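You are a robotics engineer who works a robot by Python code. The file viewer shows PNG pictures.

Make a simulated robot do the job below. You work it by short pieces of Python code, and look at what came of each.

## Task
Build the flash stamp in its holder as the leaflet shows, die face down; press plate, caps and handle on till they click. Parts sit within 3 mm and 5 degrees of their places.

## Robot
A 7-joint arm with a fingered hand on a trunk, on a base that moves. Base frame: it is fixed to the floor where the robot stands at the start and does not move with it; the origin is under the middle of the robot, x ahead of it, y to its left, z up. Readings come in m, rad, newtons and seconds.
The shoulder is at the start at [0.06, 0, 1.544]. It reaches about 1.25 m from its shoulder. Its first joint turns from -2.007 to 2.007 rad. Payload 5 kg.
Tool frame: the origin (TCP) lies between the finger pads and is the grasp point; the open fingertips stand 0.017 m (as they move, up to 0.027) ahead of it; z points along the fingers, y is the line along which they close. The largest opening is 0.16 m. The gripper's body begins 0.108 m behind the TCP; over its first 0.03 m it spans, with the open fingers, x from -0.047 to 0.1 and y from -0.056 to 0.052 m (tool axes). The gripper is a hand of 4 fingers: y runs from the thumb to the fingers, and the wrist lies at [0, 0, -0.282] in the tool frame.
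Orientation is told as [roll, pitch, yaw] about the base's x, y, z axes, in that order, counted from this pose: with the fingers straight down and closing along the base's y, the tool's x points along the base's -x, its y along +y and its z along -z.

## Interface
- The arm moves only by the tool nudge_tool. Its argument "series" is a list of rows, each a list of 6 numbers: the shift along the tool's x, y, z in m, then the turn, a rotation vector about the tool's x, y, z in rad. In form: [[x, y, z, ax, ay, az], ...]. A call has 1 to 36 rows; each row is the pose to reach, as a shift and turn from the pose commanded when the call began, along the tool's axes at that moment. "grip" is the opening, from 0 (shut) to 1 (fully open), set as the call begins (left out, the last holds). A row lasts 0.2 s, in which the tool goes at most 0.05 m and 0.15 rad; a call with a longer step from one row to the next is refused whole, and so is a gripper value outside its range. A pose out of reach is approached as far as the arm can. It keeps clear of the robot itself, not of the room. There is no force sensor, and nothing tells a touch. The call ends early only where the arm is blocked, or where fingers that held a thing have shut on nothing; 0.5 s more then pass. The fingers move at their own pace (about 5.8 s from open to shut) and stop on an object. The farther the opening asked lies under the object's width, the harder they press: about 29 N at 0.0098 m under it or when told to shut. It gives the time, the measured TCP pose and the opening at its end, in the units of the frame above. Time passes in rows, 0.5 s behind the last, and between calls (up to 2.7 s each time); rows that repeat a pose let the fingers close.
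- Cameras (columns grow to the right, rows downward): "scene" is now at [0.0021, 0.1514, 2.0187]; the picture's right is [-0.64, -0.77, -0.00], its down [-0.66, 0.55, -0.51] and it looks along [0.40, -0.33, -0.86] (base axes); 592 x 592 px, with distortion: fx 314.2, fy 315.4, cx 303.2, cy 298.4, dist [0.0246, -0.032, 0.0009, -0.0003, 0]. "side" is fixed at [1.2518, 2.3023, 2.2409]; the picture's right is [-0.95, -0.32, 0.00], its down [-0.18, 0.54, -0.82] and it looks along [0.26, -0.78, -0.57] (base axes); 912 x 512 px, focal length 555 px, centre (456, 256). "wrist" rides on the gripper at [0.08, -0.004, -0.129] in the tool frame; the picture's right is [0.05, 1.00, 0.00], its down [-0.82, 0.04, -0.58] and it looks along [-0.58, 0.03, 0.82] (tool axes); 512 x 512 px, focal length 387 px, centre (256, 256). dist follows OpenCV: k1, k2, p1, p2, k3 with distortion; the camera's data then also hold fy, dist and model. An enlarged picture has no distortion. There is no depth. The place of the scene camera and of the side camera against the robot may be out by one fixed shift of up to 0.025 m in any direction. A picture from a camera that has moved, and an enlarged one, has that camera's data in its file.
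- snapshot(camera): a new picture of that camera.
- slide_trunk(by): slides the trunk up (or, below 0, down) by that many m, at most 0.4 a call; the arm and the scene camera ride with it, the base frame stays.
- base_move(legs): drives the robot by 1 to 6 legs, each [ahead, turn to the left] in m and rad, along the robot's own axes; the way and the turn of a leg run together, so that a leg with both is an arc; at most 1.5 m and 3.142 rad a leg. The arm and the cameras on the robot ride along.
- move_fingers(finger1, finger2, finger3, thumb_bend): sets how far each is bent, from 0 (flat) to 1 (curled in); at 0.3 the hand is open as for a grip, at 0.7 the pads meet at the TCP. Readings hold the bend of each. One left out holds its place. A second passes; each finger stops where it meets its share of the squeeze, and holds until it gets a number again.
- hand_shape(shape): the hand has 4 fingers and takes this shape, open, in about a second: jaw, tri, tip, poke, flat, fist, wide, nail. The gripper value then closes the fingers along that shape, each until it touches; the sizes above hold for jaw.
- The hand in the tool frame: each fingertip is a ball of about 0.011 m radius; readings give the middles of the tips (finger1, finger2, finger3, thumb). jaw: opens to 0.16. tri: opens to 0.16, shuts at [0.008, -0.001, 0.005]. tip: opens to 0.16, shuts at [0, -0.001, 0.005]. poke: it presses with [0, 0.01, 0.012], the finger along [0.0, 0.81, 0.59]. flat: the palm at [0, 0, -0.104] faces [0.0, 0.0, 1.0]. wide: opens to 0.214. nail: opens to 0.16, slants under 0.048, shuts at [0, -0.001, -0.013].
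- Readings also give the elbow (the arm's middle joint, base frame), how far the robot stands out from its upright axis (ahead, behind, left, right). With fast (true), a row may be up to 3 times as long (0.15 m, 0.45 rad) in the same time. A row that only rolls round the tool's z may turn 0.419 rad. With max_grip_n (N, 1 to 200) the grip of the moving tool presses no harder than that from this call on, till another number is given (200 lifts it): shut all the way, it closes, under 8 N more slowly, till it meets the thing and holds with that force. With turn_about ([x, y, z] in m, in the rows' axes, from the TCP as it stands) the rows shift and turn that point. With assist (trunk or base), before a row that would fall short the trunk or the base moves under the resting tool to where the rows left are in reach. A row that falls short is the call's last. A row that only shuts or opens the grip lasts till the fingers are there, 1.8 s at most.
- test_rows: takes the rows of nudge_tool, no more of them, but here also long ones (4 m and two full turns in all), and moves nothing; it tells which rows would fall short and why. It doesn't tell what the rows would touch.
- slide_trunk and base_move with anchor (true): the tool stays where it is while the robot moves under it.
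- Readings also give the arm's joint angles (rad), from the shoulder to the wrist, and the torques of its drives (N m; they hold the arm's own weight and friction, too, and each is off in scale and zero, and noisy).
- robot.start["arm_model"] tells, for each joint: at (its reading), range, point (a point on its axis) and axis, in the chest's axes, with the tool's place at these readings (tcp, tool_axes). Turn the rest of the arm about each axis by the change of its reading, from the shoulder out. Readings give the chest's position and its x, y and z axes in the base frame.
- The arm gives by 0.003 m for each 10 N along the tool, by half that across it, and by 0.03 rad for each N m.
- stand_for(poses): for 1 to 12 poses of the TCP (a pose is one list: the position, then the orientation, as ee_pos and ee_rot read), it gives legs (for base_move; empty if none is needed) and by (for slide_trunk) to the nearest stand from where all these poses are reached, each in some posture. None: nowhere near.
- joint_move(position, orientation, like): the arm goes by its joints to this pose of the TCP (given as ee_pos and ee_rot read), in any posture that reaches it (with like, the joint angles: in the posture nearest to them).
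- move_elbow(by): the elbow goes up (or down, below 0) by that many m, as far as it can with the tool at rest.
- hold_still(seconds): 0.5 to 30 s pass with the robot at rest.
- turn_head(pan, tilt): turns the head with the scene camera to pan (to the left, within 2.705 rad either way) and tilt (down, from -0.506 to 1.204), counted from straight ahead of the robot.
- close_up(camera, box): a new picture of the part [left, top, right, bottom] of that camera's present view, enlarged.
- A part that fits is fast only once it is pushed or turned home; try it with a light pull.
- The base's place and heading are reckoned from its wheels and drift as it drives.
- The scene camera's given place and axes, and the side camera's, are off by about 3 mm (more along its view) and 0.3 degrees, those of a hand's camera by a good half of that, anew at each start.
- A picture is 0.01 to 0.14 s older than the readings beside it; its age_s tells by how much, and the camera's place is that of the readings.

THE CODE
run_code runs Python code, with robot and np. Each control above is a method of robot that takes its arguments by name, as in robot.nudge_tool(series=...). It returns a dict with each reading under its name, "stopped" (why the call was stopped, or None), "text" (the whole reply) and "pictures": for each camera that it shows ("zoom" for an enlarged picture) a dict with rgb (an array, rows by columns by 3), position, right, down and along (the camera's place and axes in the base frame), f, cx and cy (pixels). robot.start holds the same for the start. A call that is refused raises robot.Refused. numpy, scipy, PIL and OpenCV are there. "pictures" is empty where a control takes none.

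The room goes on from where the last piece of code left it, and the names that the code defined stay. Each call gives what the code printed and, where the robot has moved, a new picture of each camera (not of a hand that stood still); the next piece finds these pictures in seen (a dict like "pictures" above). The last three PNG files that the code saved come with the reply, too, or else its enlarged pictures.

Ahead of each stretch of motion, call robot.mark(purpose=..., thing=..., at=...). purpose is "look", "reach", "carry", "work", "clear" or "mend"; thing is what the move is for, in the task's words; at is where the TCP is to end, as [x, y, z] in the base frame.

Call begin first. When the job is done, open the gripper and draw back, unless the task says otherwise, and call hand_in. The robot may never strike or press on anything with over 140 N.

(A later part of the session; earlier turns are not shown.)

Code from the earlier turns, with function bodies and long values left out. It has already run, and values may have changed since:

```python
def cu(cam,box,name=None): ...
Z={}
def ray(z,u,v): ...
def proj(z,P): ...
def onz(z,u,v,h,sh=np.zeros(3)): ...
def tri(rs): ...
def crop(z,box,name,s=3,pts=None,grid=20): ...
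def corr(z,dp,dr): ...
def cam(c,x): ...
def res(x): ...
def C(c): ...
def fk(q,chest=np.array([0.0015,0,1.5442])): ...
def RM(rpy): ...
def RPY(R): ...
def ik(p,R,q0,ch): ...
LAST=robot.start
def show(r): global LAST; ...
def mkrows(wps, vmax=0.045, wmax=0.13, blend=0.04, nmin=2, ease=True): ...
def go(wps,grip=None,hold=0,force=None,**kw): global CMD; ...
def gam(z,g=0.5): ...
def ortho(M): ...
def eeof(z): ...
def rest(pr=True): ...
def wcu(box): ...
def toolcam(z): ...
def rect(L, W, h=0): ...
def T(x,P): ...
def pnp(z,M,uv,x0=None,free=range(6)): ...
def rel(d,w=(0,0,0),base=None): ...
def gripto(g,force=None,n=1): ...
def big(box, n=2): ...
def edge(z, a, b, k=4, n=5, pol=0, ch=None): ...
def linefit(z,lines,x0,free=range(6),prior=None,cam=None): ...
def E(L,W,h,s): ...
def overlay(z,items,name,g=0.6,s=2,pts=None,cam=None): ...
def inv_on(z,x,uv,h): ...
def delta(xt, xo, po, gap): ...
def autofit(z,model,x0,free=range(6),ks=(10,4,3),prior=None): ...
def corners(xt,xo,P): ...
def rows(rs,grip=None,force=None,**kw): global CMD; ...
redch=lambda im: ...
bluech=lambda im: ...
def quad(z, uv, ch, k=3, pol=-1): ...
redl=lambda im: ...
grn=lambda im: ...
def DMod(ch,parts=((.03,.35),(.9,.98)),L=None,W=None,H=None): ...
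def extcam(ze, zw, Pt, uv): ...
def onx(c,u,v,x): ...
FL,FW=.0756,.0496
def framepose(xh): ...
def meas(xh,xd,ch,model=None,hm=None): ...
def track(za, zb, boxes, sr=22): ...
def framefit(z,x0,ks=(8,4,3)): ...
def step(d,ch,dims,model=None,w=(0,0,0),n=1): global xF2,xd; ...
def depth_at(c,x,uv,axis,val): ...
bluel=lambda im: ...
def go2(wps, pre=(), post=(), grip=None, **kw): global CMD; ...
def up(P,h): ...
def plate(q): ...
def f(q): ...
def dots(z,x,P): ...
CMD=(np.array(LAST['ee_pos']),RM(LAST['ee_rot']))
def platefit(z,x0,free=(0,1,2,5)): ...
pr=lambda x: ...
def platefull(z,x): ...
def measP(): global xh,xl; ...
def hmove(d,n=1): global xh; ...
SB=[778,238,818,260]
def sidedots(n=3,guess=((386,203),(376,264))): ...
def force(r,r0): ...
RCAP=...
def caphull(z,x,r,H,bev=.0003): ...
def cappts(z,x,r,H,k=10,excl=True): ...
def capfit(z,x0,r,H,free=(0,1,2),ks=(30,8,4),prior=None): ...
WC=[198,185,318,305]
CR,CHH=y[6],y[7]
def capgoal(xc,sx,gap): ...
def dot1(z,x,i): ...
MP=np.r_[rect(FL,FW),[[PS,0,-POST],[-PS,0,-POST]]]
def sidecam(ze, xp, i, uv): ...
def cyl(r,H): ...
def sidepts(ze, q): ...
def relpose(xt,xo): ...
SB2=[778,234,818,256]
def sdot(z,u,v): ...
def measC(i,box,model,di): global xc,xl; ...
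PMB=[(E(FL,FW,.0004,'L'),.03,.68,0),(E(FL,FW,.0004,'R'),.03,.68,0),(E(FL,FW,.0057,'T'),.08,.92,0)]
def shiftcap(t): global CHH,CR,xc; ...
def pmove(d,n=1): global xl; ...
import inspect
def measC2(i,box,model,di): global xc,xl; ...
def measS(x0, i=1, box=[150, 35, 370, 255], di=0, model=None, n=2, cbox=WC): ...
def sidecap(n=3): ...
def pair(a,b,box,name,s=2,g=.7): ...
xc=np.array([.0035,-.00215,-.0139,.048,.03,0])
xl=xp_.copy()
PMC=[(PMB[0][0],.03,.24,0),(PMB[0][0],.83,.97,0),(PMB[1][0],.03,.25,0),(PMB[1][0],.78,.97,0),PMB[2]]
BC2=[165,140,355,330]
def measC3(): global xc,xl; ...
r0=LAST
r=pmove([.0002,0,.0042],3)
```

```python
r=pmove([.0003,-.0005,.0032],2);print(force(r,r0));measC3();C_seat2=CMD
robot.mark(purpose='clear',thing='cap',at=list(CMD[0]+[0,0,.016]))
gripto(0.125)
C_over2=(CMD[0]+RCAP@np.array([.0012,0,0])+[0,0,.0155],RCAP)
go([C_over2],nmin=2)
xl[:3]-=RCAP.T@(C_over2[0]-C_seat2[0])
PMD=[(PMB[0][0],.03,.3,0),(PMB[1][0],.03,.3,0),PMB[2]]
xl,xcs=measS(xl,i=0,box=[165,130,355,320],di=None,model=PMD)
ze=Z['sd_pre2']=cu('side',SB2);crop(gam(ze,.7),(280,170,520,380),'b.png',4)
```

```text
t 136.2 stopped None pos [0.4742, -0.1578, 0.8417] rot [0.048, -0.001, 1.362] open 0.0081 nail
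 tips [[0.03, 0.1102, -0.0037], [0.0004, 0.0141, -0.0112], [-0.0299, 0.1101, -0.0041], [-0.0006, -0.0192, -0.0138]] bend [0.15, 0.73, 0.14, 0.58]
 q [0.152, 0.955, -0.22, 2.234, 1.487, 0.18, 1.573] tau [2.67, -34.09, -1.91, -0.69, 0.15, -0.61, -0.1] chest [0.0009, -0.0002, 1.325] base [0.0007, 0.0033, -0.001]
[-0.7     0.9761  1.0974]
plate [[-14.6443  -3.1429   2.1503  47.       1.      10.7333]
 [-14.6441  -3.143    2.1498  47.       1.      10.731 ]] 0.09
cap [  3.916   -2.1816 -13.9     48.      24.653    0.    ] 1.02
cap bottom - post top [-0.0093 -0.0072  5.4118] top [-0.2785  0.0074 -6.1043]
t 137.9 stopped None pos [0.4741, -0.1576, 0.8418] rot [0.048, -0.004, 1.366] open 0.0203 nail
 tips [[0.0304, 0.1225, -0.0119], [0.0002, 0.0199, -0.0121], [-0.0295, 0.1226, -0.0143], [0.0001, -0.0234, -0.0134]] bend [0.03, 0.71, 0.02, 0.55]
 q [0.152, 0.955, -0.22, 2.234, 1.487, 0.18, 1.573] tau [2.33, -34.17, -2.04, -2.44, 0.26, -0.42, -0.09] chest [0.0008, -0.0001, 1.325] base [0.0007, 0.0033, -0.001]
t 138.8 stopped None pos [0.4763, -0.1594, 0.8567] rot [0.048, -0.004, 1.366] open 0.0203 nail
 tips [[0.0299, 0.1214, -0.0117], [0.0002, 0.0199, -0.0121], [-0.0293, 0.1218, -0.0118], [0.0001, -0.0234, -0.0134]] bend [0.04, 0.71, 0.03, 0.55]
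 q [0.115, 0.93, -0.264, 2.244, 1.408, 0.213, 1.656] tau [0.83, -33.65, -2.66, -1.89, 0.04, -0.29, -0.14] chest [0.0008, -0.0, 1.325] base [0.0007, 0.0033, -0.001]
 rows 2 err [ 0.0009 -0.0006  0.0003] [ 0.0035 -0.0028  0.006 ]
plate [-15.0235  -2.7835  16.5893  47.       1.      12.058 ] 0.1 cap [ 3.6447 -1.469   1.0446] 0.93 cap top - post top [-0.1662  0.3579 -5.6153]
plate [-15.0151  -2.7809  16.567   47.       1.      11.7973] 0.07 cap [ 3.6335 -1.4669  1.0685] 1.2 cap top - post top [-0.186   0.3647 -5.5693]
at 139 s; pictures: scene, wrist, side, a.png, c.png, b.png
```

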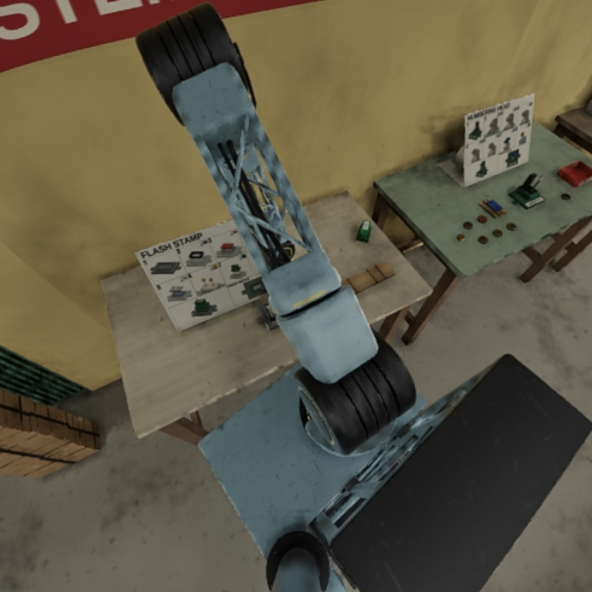

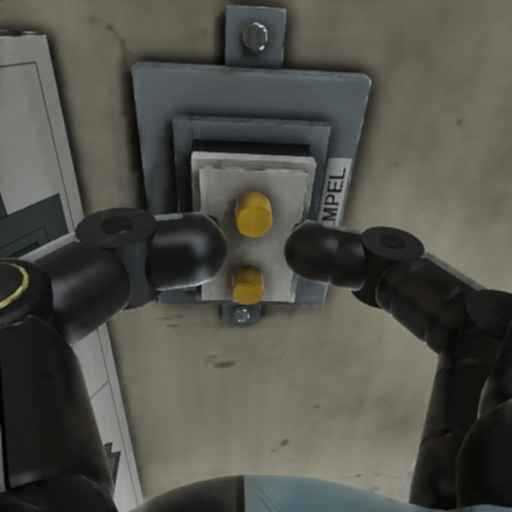

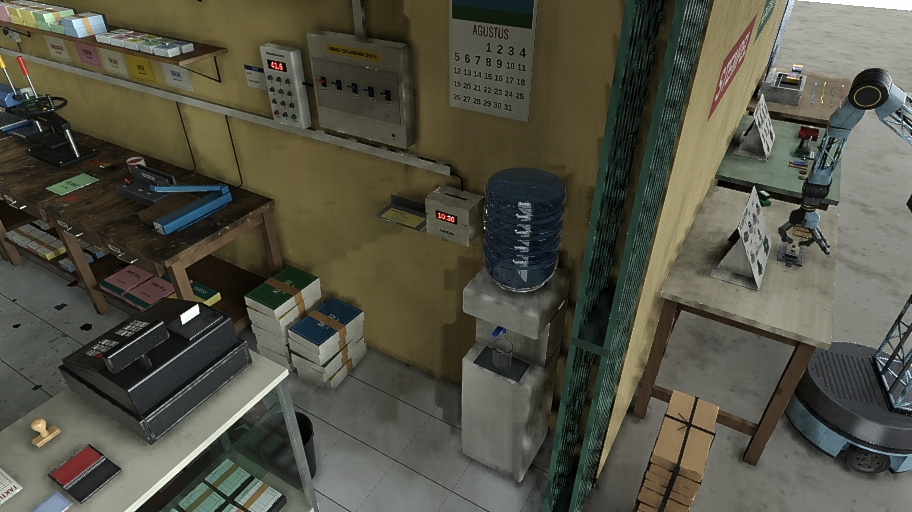

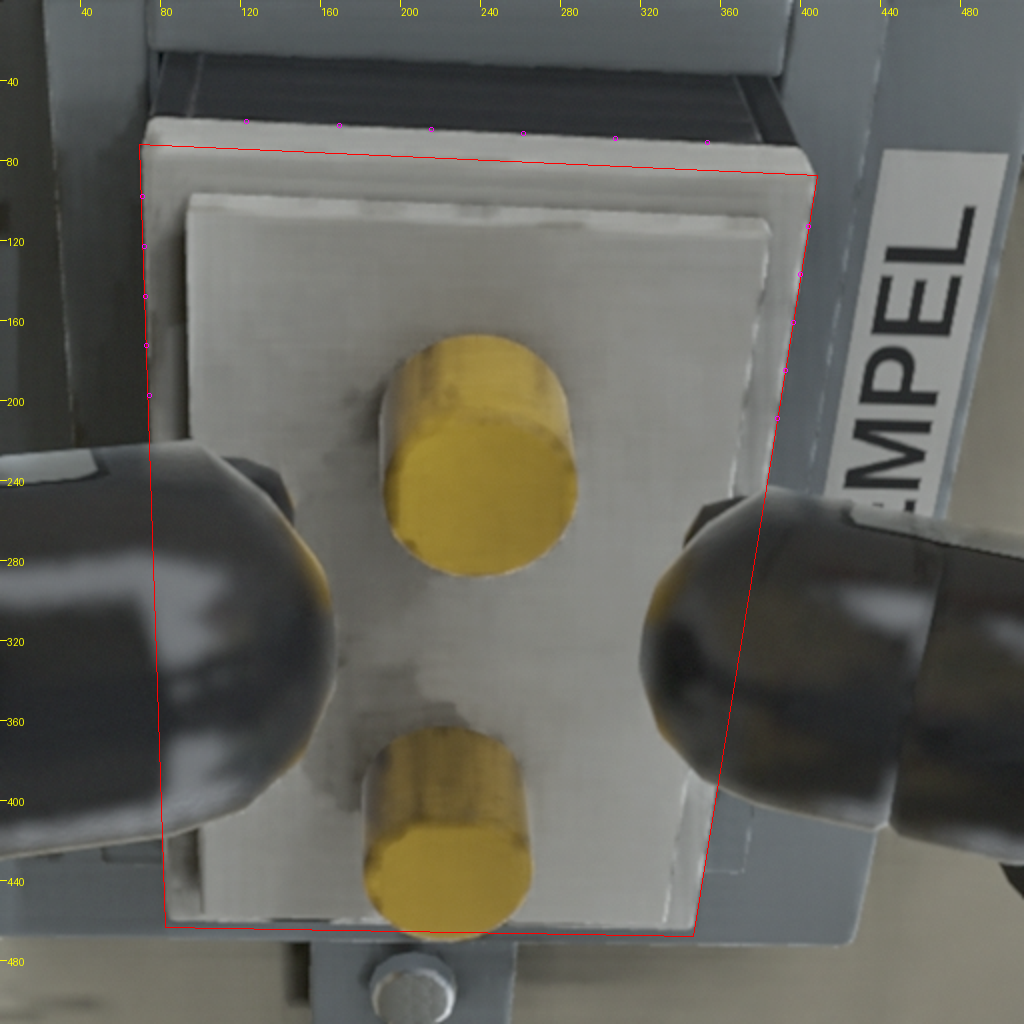

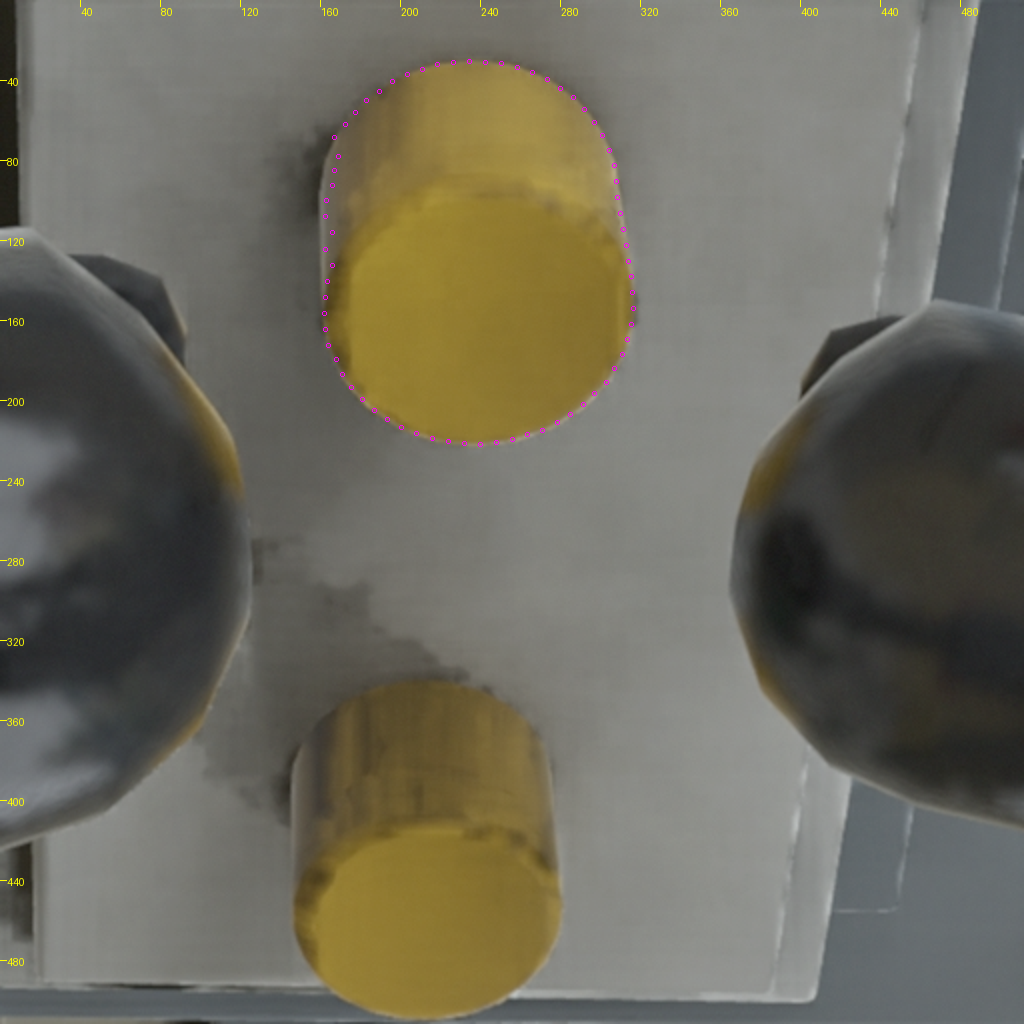

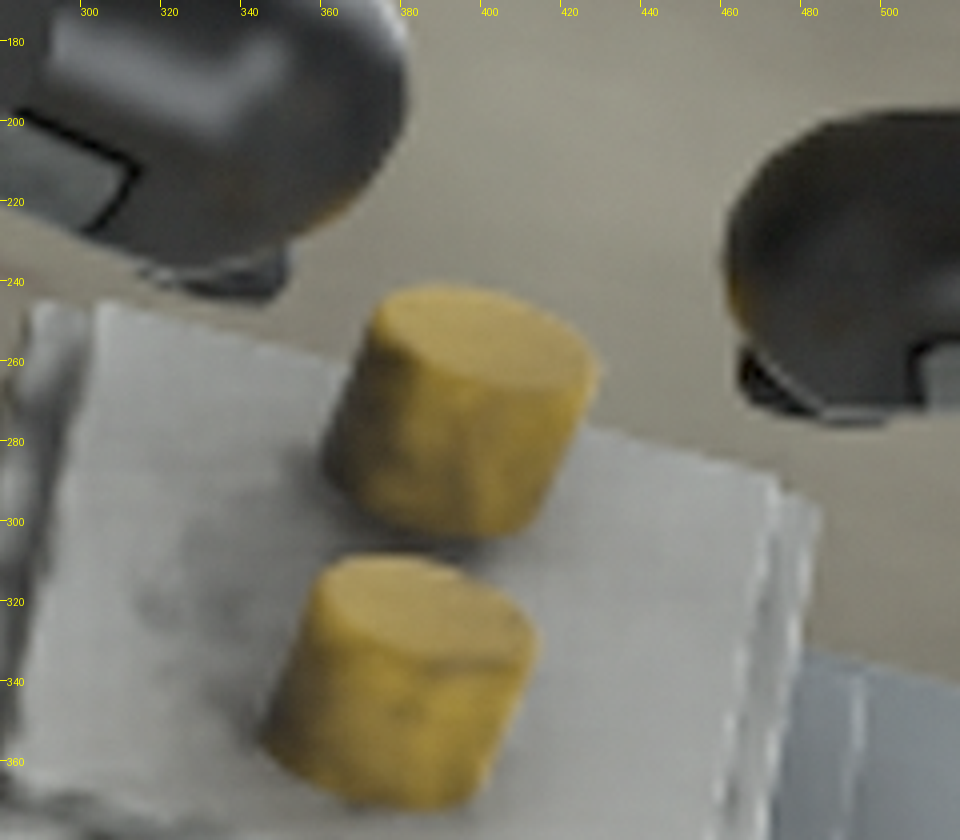

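```python
C_over2=(C_over2[0]+RCAP@np.array([.002,.0005,0]),RCAP)
robot.mark(purpose='work',thing='cap',at=list(C_over2[0]-[0,0,.008]))
r0=gripto(0,force=200)
r=rows([RCAP.T@(C_over2[0]+[0,0,h]-CMD[0]) for h in (-.001,-.005,-.009,-.013,-.017,-.0195)])
print(force(r,r0))
ze=Z['sd']=cu('side',SB2);crop(gam(ze,.7),(280,170,520,380),'b.png',4)
robot.mark(purpose='reach',thing='cap',at=list(C_over2[0]-[0,0,.015]))
r=go([up(C_over2,-.0005)],nmin=2)
r=gripto(0.135,force=5)
xl[0]-=.0025
xl,xcs=measS(xl,i=0,box=[165,130,355,320],di=None,model=PMD)
ze=Z['sd']=cu('side',SB2);crop(gam(ze,.7),(280,170,520,380),'c.png',4)
```

```text
t 140.3 stopped None pos [0.4763, -0.1595, 0.8564] rot [0.048, -0.004, 1.366] open 0.0 nail
 tips [[0.0299, 0.1214, -0.0117], [-0.0001, 0.0077, -0.0107], [-0.0298, 0.1197, -0.0111], [-0.0005, -0.0134, -0.0139]] bend [0.04, 0.75, 0.04, 0.85]
 q [0.115, 0.93, -0.264, 2.244, 1.408, 0.213, 1.656] tau [3.09, -34.18, -2.0, -2.18, 0.16, -0.47, -0.21] chest [0.0008, -0.0001, 1.325] base [0.0007, 0.0033, -0.001]
t 142.0 stopped None pos [0.4766, -0.1618, 0.8465] rot [0.043, 0.0, 1.362] open 0.0006 nail
 tips [[0.03, 0.0969, 0.0045], [-0.0005, 0.0064, -0.0171], [-0.0298, 0.098, 0.0022], [0.0007, -0.0116, -0.0183]] bend [0.25, 0.77, 0.25, 0.89]
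 q [0.157, 0.946, -0.223, 2.234, 1.47, 0.182, 1.583] tau [2.06, -20.23, 0.16, 2.12, 0.03, -0.25, 0.05] chest [-0.0012, 0.0003, 1.3241] base [0.0007, 0.0033, -0.001]
[ -4.71     2.2587 -26.2335]
t 142.8 stopped None pos [0.4745, -0.1598, 0.8572] rot [0.049, -0.004, 1.366] open 0.0 nail
 tips [[0.0297, 0.0948, 0.004], [0.0, 0.0048, -0.0129], [-0.0301, 0.0947, 0.0032], [0.0, -0.0116, -0.0148]] bend [0.27, 0.77, 0.27, 0.87]
 q [0.124, 0.929, -0.258, 2.246, 1.408, 0.208, 1.651] tau [2.12, -34.02, -1.99, -1.43, 0.17, -0.56, -0.03] chest [-0.0001, -0.0007, 1.3241] base [0.0007, 0.0033, -0.001]
 rows 2 err [0.     0.0008 0.0013] [ 0.0037 -0.0018  0.006 ]
t 144.1 stopped None pos [0.4747, -0.16, 0.8569] rot [0.049, -0.004, 1.366] open 0.0227 nail
 tips [[0.0302, 0.1249, -0.016], [0.0002, 0.0219, -0.012], [-0.0299, 0.1253, -0.0152], [-0.0002, -0.0235, -0.0142]] bend [0.01, 0.7, 0.01, 0.55]
 q [0.124, 0.93, -0.258, 2.244, 1.408, 0.209, 1.653] tau [2.93, -34.61, -3.47, -2.54, 0.36, -0.46, -0.06] chest [-0.0, -0.0008, 1.3244] base [0.0007, 0.0033, -0.001]
plate [-16.5101  -3.1962  15.9632  47.       1.      10.7904] 0.0 cap [ 2.3722 -2.2216  1.6615] 1.11 cap top - post top [ 0.0424  0.0982 -4.3581]
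plate [-16.5034  -3.2048  15.9631  47.       1.      11.136 ] 0.0 cap [ 2.3625 -2.217   1.6766] 1.12 cap top - post top [ 0.0262  0.1058 -4.3434]
at 144 s; pictures: scene, wrist, side, b.png, a.png, c.png
```

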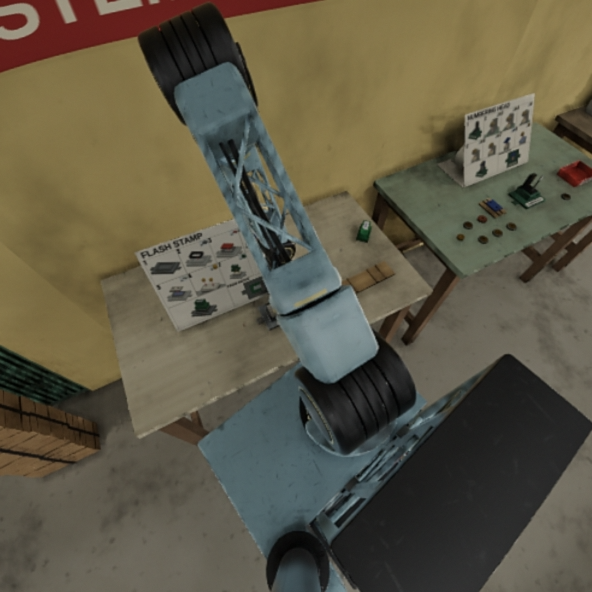

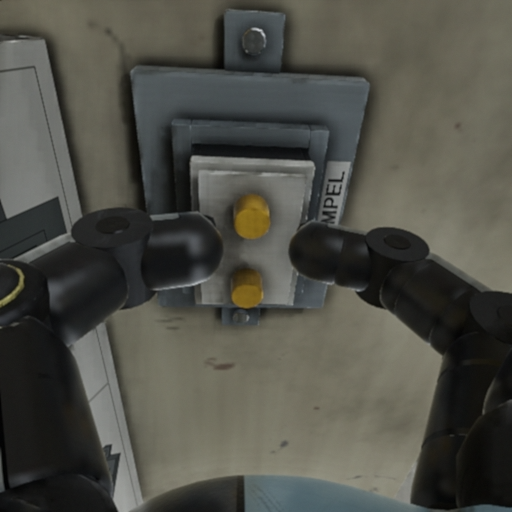

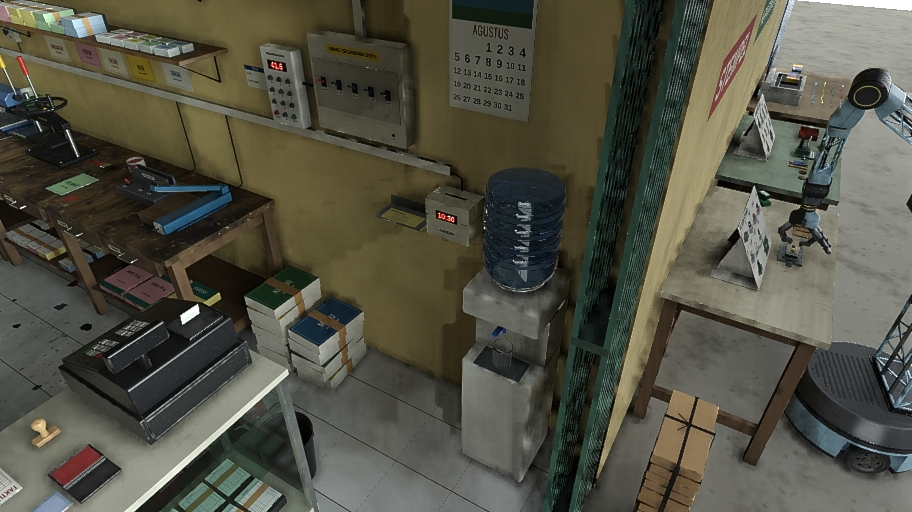

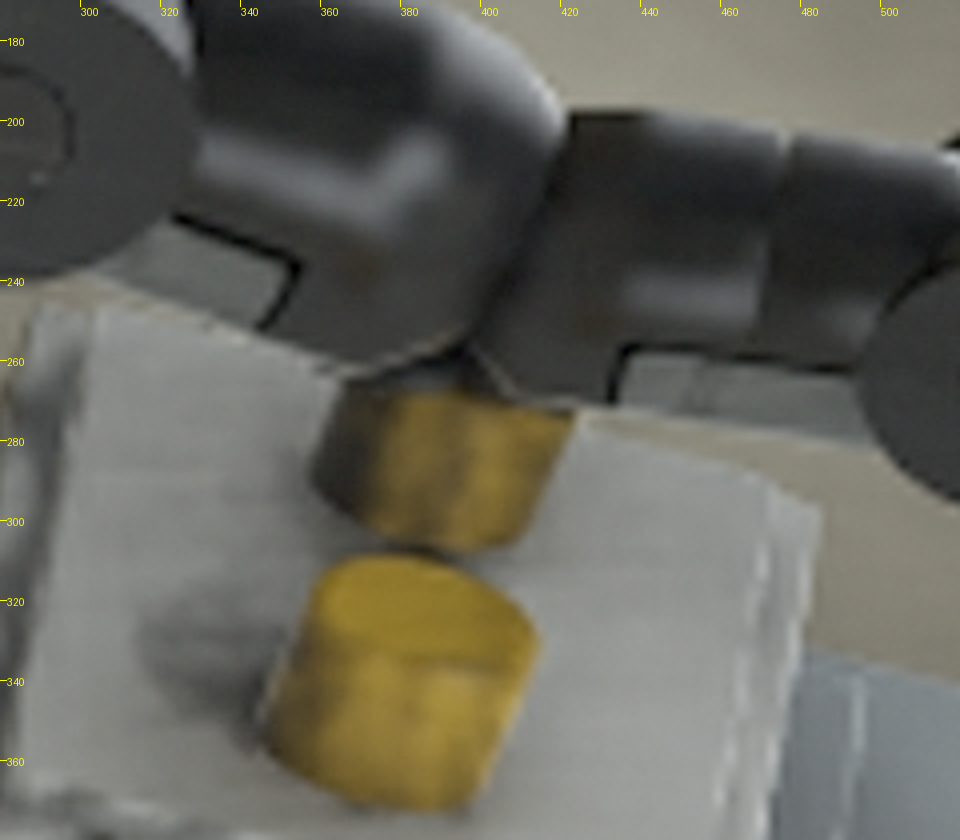

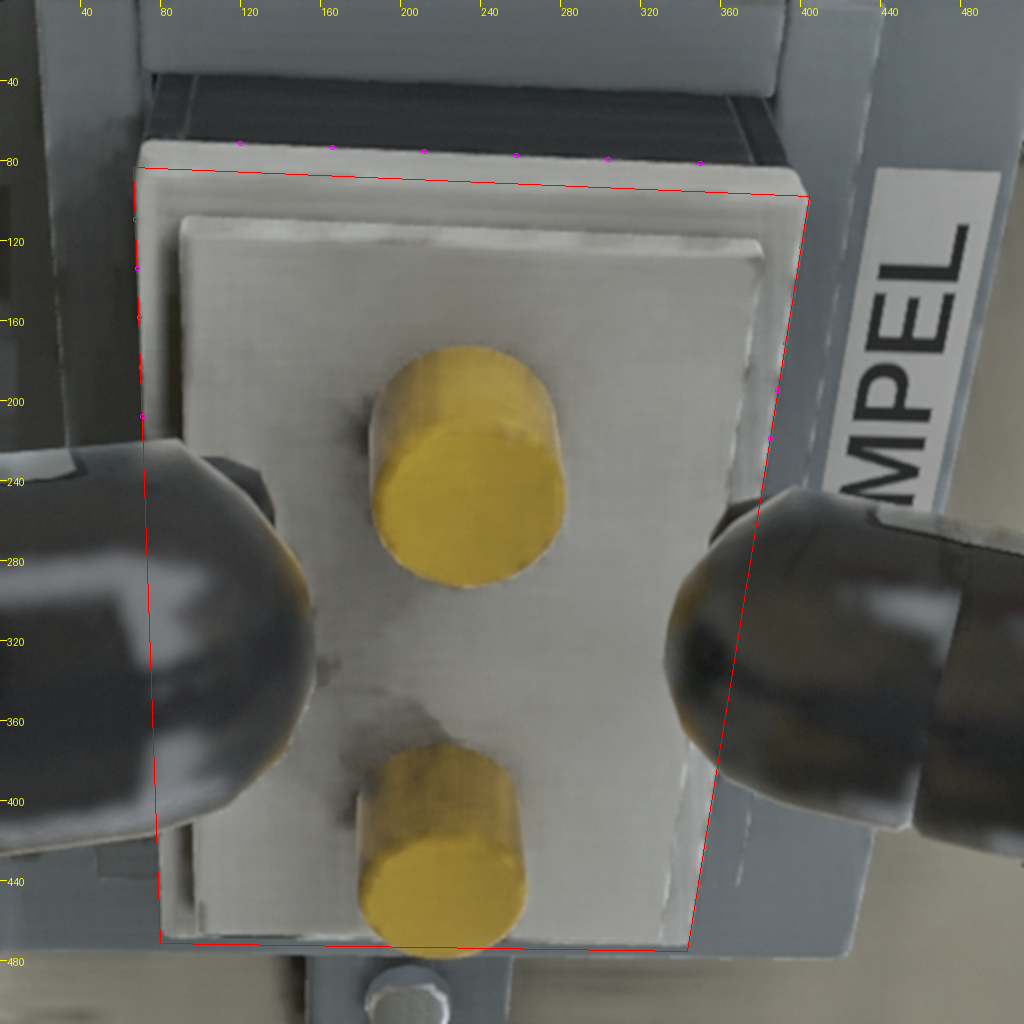

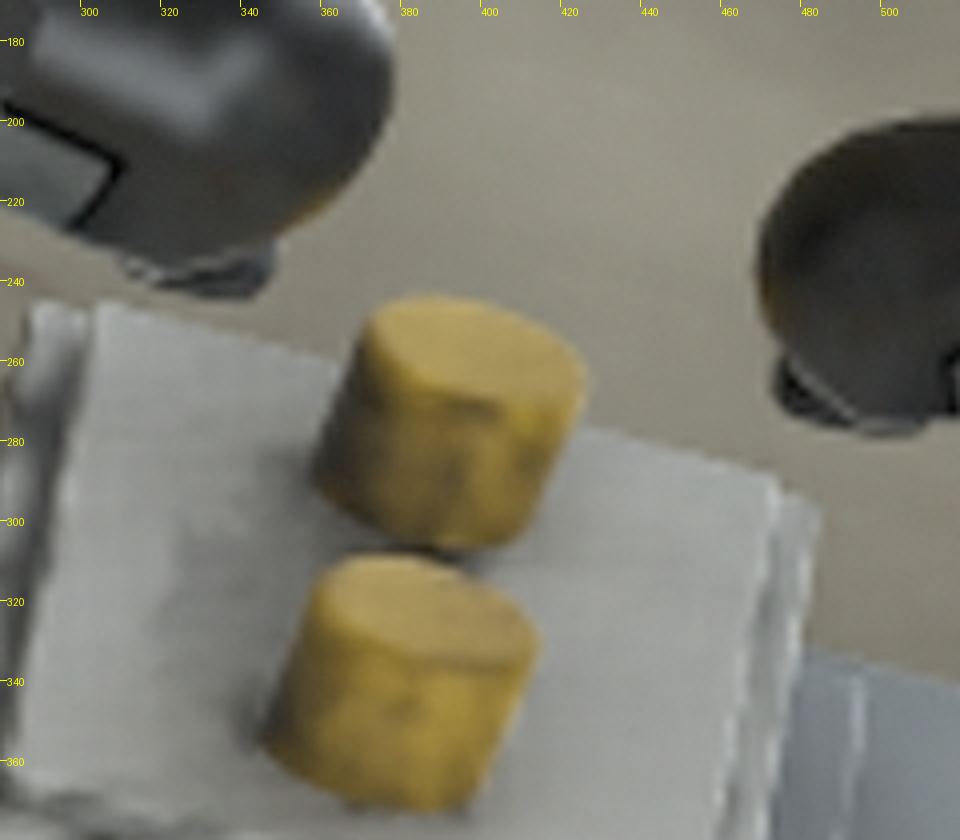

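```python
C_pull2=(C_over2[0]+RCAP@np.array([.0006,0,0])-[0,0,.0153],RCAP)
go([C_pull2],nmin=3)
r=gripto(0,force=5)
if r['opening']>0.012: gripto(0,force=5)
xl=np.array([-.0163,-.003,.0015,.047,.001,.011]);xc=np.array([.0025,-.0022,-.0128,.05,0,0])
measC3();xl_pull2=xl.copy()
ze0=cu('side',SB);zw0=wcu([165,100,355,290])
robot.mark(purpose='work',thing='cap',at=list(C_pull2[0]+[0,0,.004]))
go([up(C_pull2,.004)],nmin=2,ease=False)
ze1=cu('side',SB);zw1=wcu([165,100,355,290])
pair(ze0,ze1,(240,130,520,420),'b.png');pair(zw0,zw1,(0,0,512,512),'c.png',s=1)
```

```text
t 145.2 stopped None pos [0.4741, -0.1622, 0.841] rot [0.049, -0.004, 1.366] open 0.0225 nail
 tips [[0.0302, 0.1249, -0.016], [0.0002, 0.0219, -0.012], [-0.0299, 0.1253, -0.0152], [0.0002, -0.0225, -0.0142]] bend [0.01, 0.7, 0.01, 0.55]
 q [0.168, 0.956, -0.211, 2.231, 1.478, 0.173, 1.569] tau [2.39, -34.56, -1.02, -1.76, 0.27, -0.51, -0.21] chest [0.0001, -0.0007, 1.3244] base [0.0007, 0.0033, -0.001]
 rows 3 err [-0.0002 -0.001  -0.0001] [ 0.0037 -0.0018  0.006 ]
t 146.7 stopped None pos [0.4742, -0.1623, 0.8411] rot [0.049, -0.004, 1.366] open 0.0091 nail
 tips [[0.0297, 0.1116, -0.005], [-0.0002, 0.0134, -0.0121], [-0.0297, 0.1137, -0.0055], [-0.0007, -0.0194, -0.0139]] bend [0.13, 0.73, 0.12, 0.58]
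 q [0.169, 0.956, -0.211, 2.231, 1.478, 0.173, 1.569] tau [2.42, -34.17, -1.52, -0.28, 0.16, -0.42, -0.13] chest [-0.0, -0.0008, 1.3244] base [0.0007, 0.0033, -0.001]
plate [[-16.3781  -2.9606   1.299   47.       1.      15.1772]
 [-16.4077  -2.959    1.3329  47.       1.      15.1347]] 0.73
cap [   3.0413   -1.9842  -12.8      50.     -232.2154    0.    ] 1.4
cap bottom - post top [-2.0695  0.0135  7.0368] top [ 0.5959  0.0172 -4.1698]
t 147.4 stopped None pos [0.4738, -0.1609, 0.8431] rot [0.049, -0.004, 1.366] open 0.0092 nail
 tips [[0.0306, 0.0995, 0.0028], [-0.0002, 0.0134, -0.0121], [-0.0296, 0.1013, 0.0027], [-0.0007, -0.0194, -0.0139]] bend [0.23, 0.73, 0.22, 0.58]
 q [0.161, 0.951, -0.22, 2.232, 1.464, 0.178, 1.587] tau [1.59, -34.6, -2.92, -1.76, 0.18, -0.41, 0.02] chest [-0.0, -0.0008, 1.3244] base [0.0007, 0.0033, -0.001]
 rows 2 err [-0.0005  0.0003 -0.002 ] [ 0.0037 -0.0018  0.006 ]
at 147 s; pictures: scene, wrist, side, a.png, b.png, c.png
```

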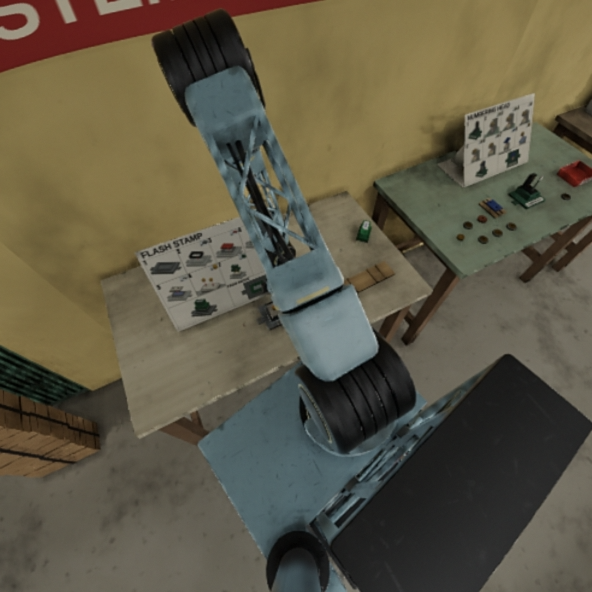

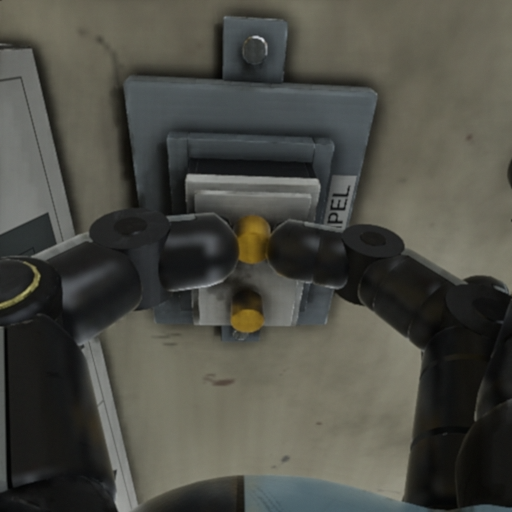

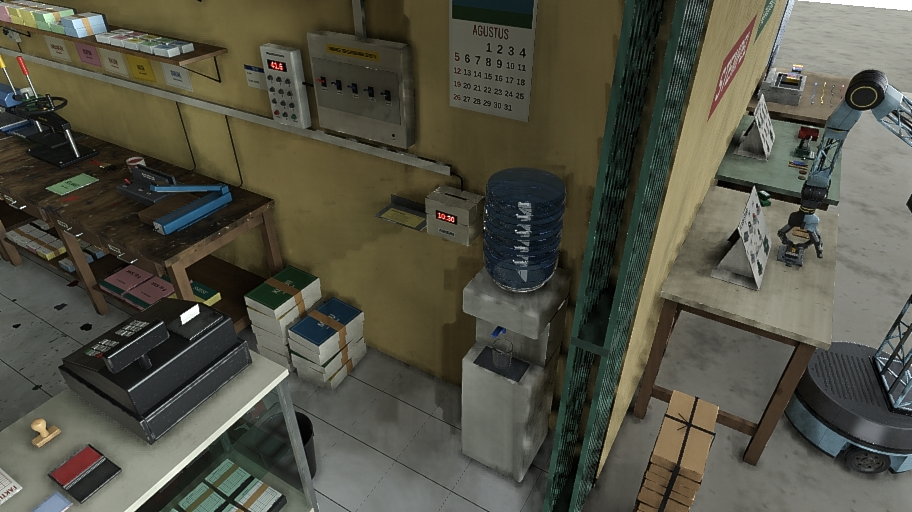

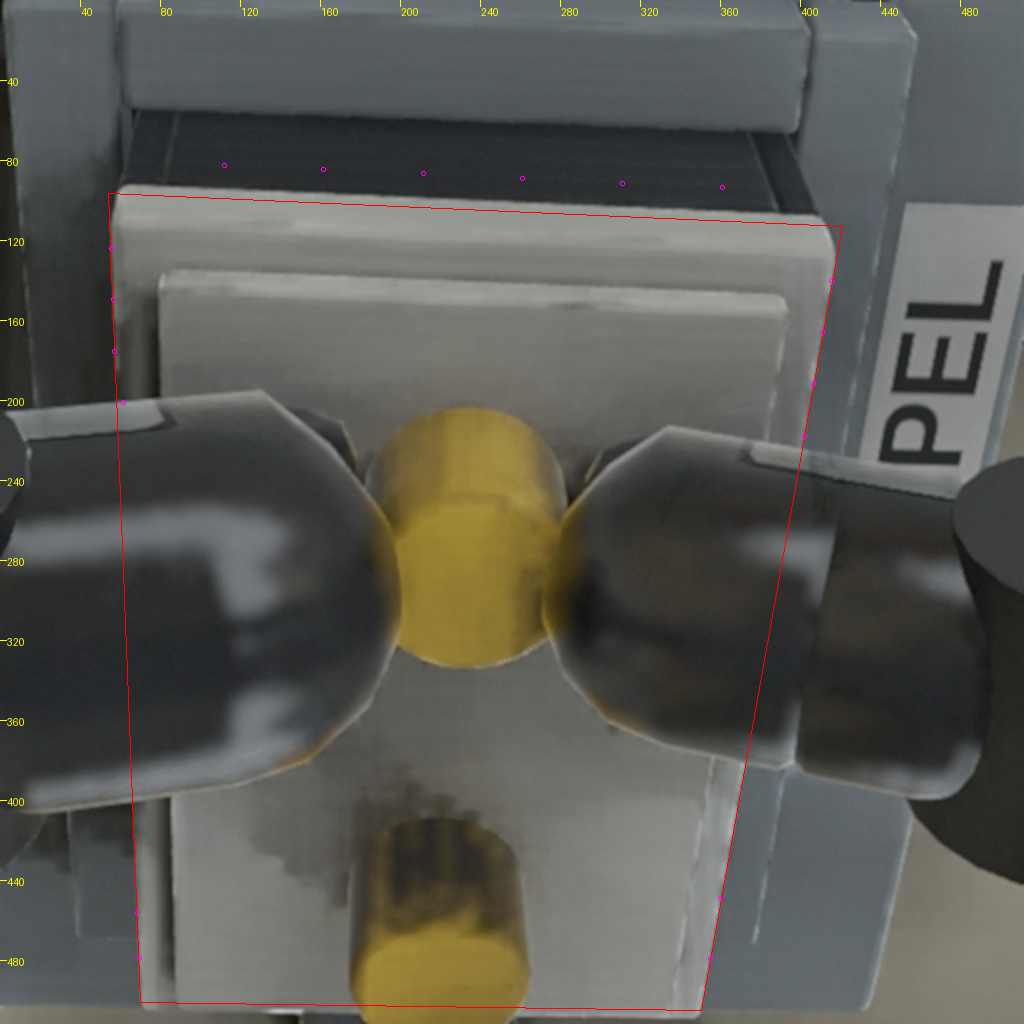

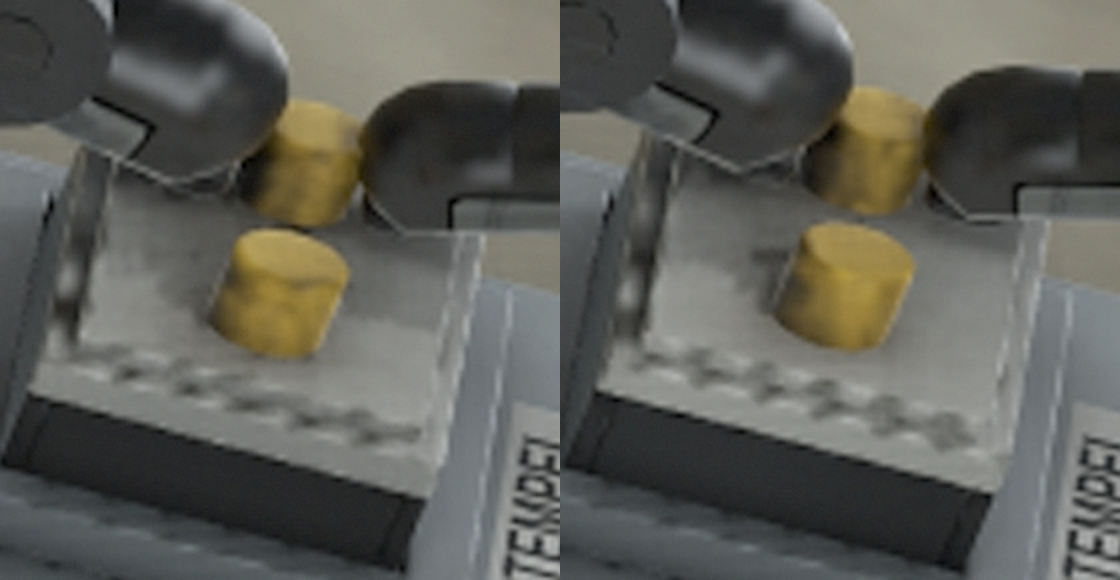

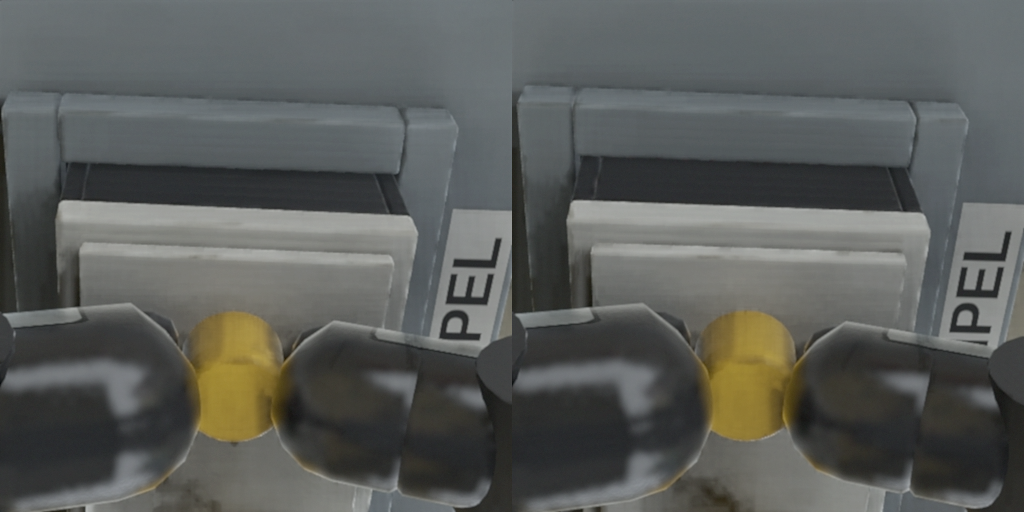

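```python
go([up(C_pull2,-.0003)],nmin=2,ease=False)
robot.mark(purpose='clear',thing='cap',at=list(C_pull2[0]+[0,0,.04]))
gripto(0.15)
zs=Z['hs']=cu('scene',[348,214,384,250]);overlay(zs,[],'a.png',g=.6)
ze=Z['he']=cu('side',[748,186,784,210]);overlay(ze,[],'b.png',g=.6,s=1)
ze1=cu('side',SB);pair(ze0,ze1,(240,130,520,420),'c.png')
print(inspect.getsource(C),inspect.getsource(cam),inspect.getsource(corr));print(list(Z.keys()))
```

```text
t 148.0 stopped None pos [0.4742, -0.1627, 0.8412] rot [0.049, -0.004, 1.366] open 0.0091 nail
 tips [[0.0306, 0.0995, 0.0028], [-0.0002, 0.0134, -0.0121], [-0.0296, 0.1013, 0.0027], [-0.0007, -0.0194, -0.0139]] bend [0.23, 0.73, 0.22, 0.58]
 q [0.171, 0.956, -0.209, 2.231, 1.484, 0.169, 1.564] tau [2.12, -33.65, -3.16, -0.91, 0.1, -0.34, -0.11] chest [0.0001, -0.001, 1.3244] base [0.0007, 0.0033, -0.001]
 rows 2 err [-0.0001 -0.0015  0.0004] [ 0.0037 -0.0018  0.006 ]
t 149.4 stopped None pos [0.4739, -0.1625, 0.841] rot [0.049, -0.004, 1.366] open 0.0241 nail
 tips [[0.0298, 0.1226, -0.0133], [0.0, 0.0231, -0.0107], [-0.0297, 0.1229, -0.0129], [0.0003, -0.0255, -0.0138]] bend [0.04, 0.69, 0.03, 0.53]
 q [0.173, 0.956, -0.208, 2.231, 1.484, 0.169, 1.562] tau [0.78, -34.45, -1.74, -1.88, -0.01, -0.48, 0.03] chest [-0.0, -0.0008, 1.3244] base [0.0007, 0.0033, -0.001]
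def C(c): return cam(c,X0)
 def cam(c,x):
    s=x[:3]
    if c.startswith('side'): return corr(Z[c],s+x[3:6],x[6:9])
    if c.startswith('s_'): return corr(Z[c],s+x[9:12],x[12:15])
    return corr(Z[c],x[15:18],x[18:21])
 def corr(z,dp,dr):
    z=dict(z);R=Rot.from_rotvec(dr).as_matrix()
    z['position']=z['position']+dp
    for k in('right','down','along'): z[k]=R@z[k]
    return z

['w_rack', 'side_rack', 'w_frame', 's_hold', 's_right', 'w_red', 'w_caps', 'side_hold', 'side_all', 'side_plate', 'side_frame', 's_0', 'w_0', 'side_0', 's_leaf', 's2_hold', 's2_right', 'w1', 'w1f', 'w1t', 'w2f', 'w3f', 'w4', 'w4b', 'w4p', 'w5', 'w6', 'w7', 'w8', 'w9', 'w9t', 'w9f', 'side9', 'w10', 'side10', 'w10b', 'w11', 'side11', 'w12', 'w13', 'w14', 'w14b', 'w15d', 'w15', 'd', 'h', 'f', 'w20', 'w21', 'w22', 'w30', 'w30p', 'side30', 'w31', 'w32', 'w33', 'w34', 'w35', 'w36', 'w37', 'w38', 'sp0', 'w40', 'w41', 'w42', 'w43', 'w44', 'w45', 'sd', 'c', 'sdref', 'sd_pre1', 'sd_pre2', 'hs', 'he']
at 149 s; pictures: scene, wrist, side, a.png, b.png, c.png
```

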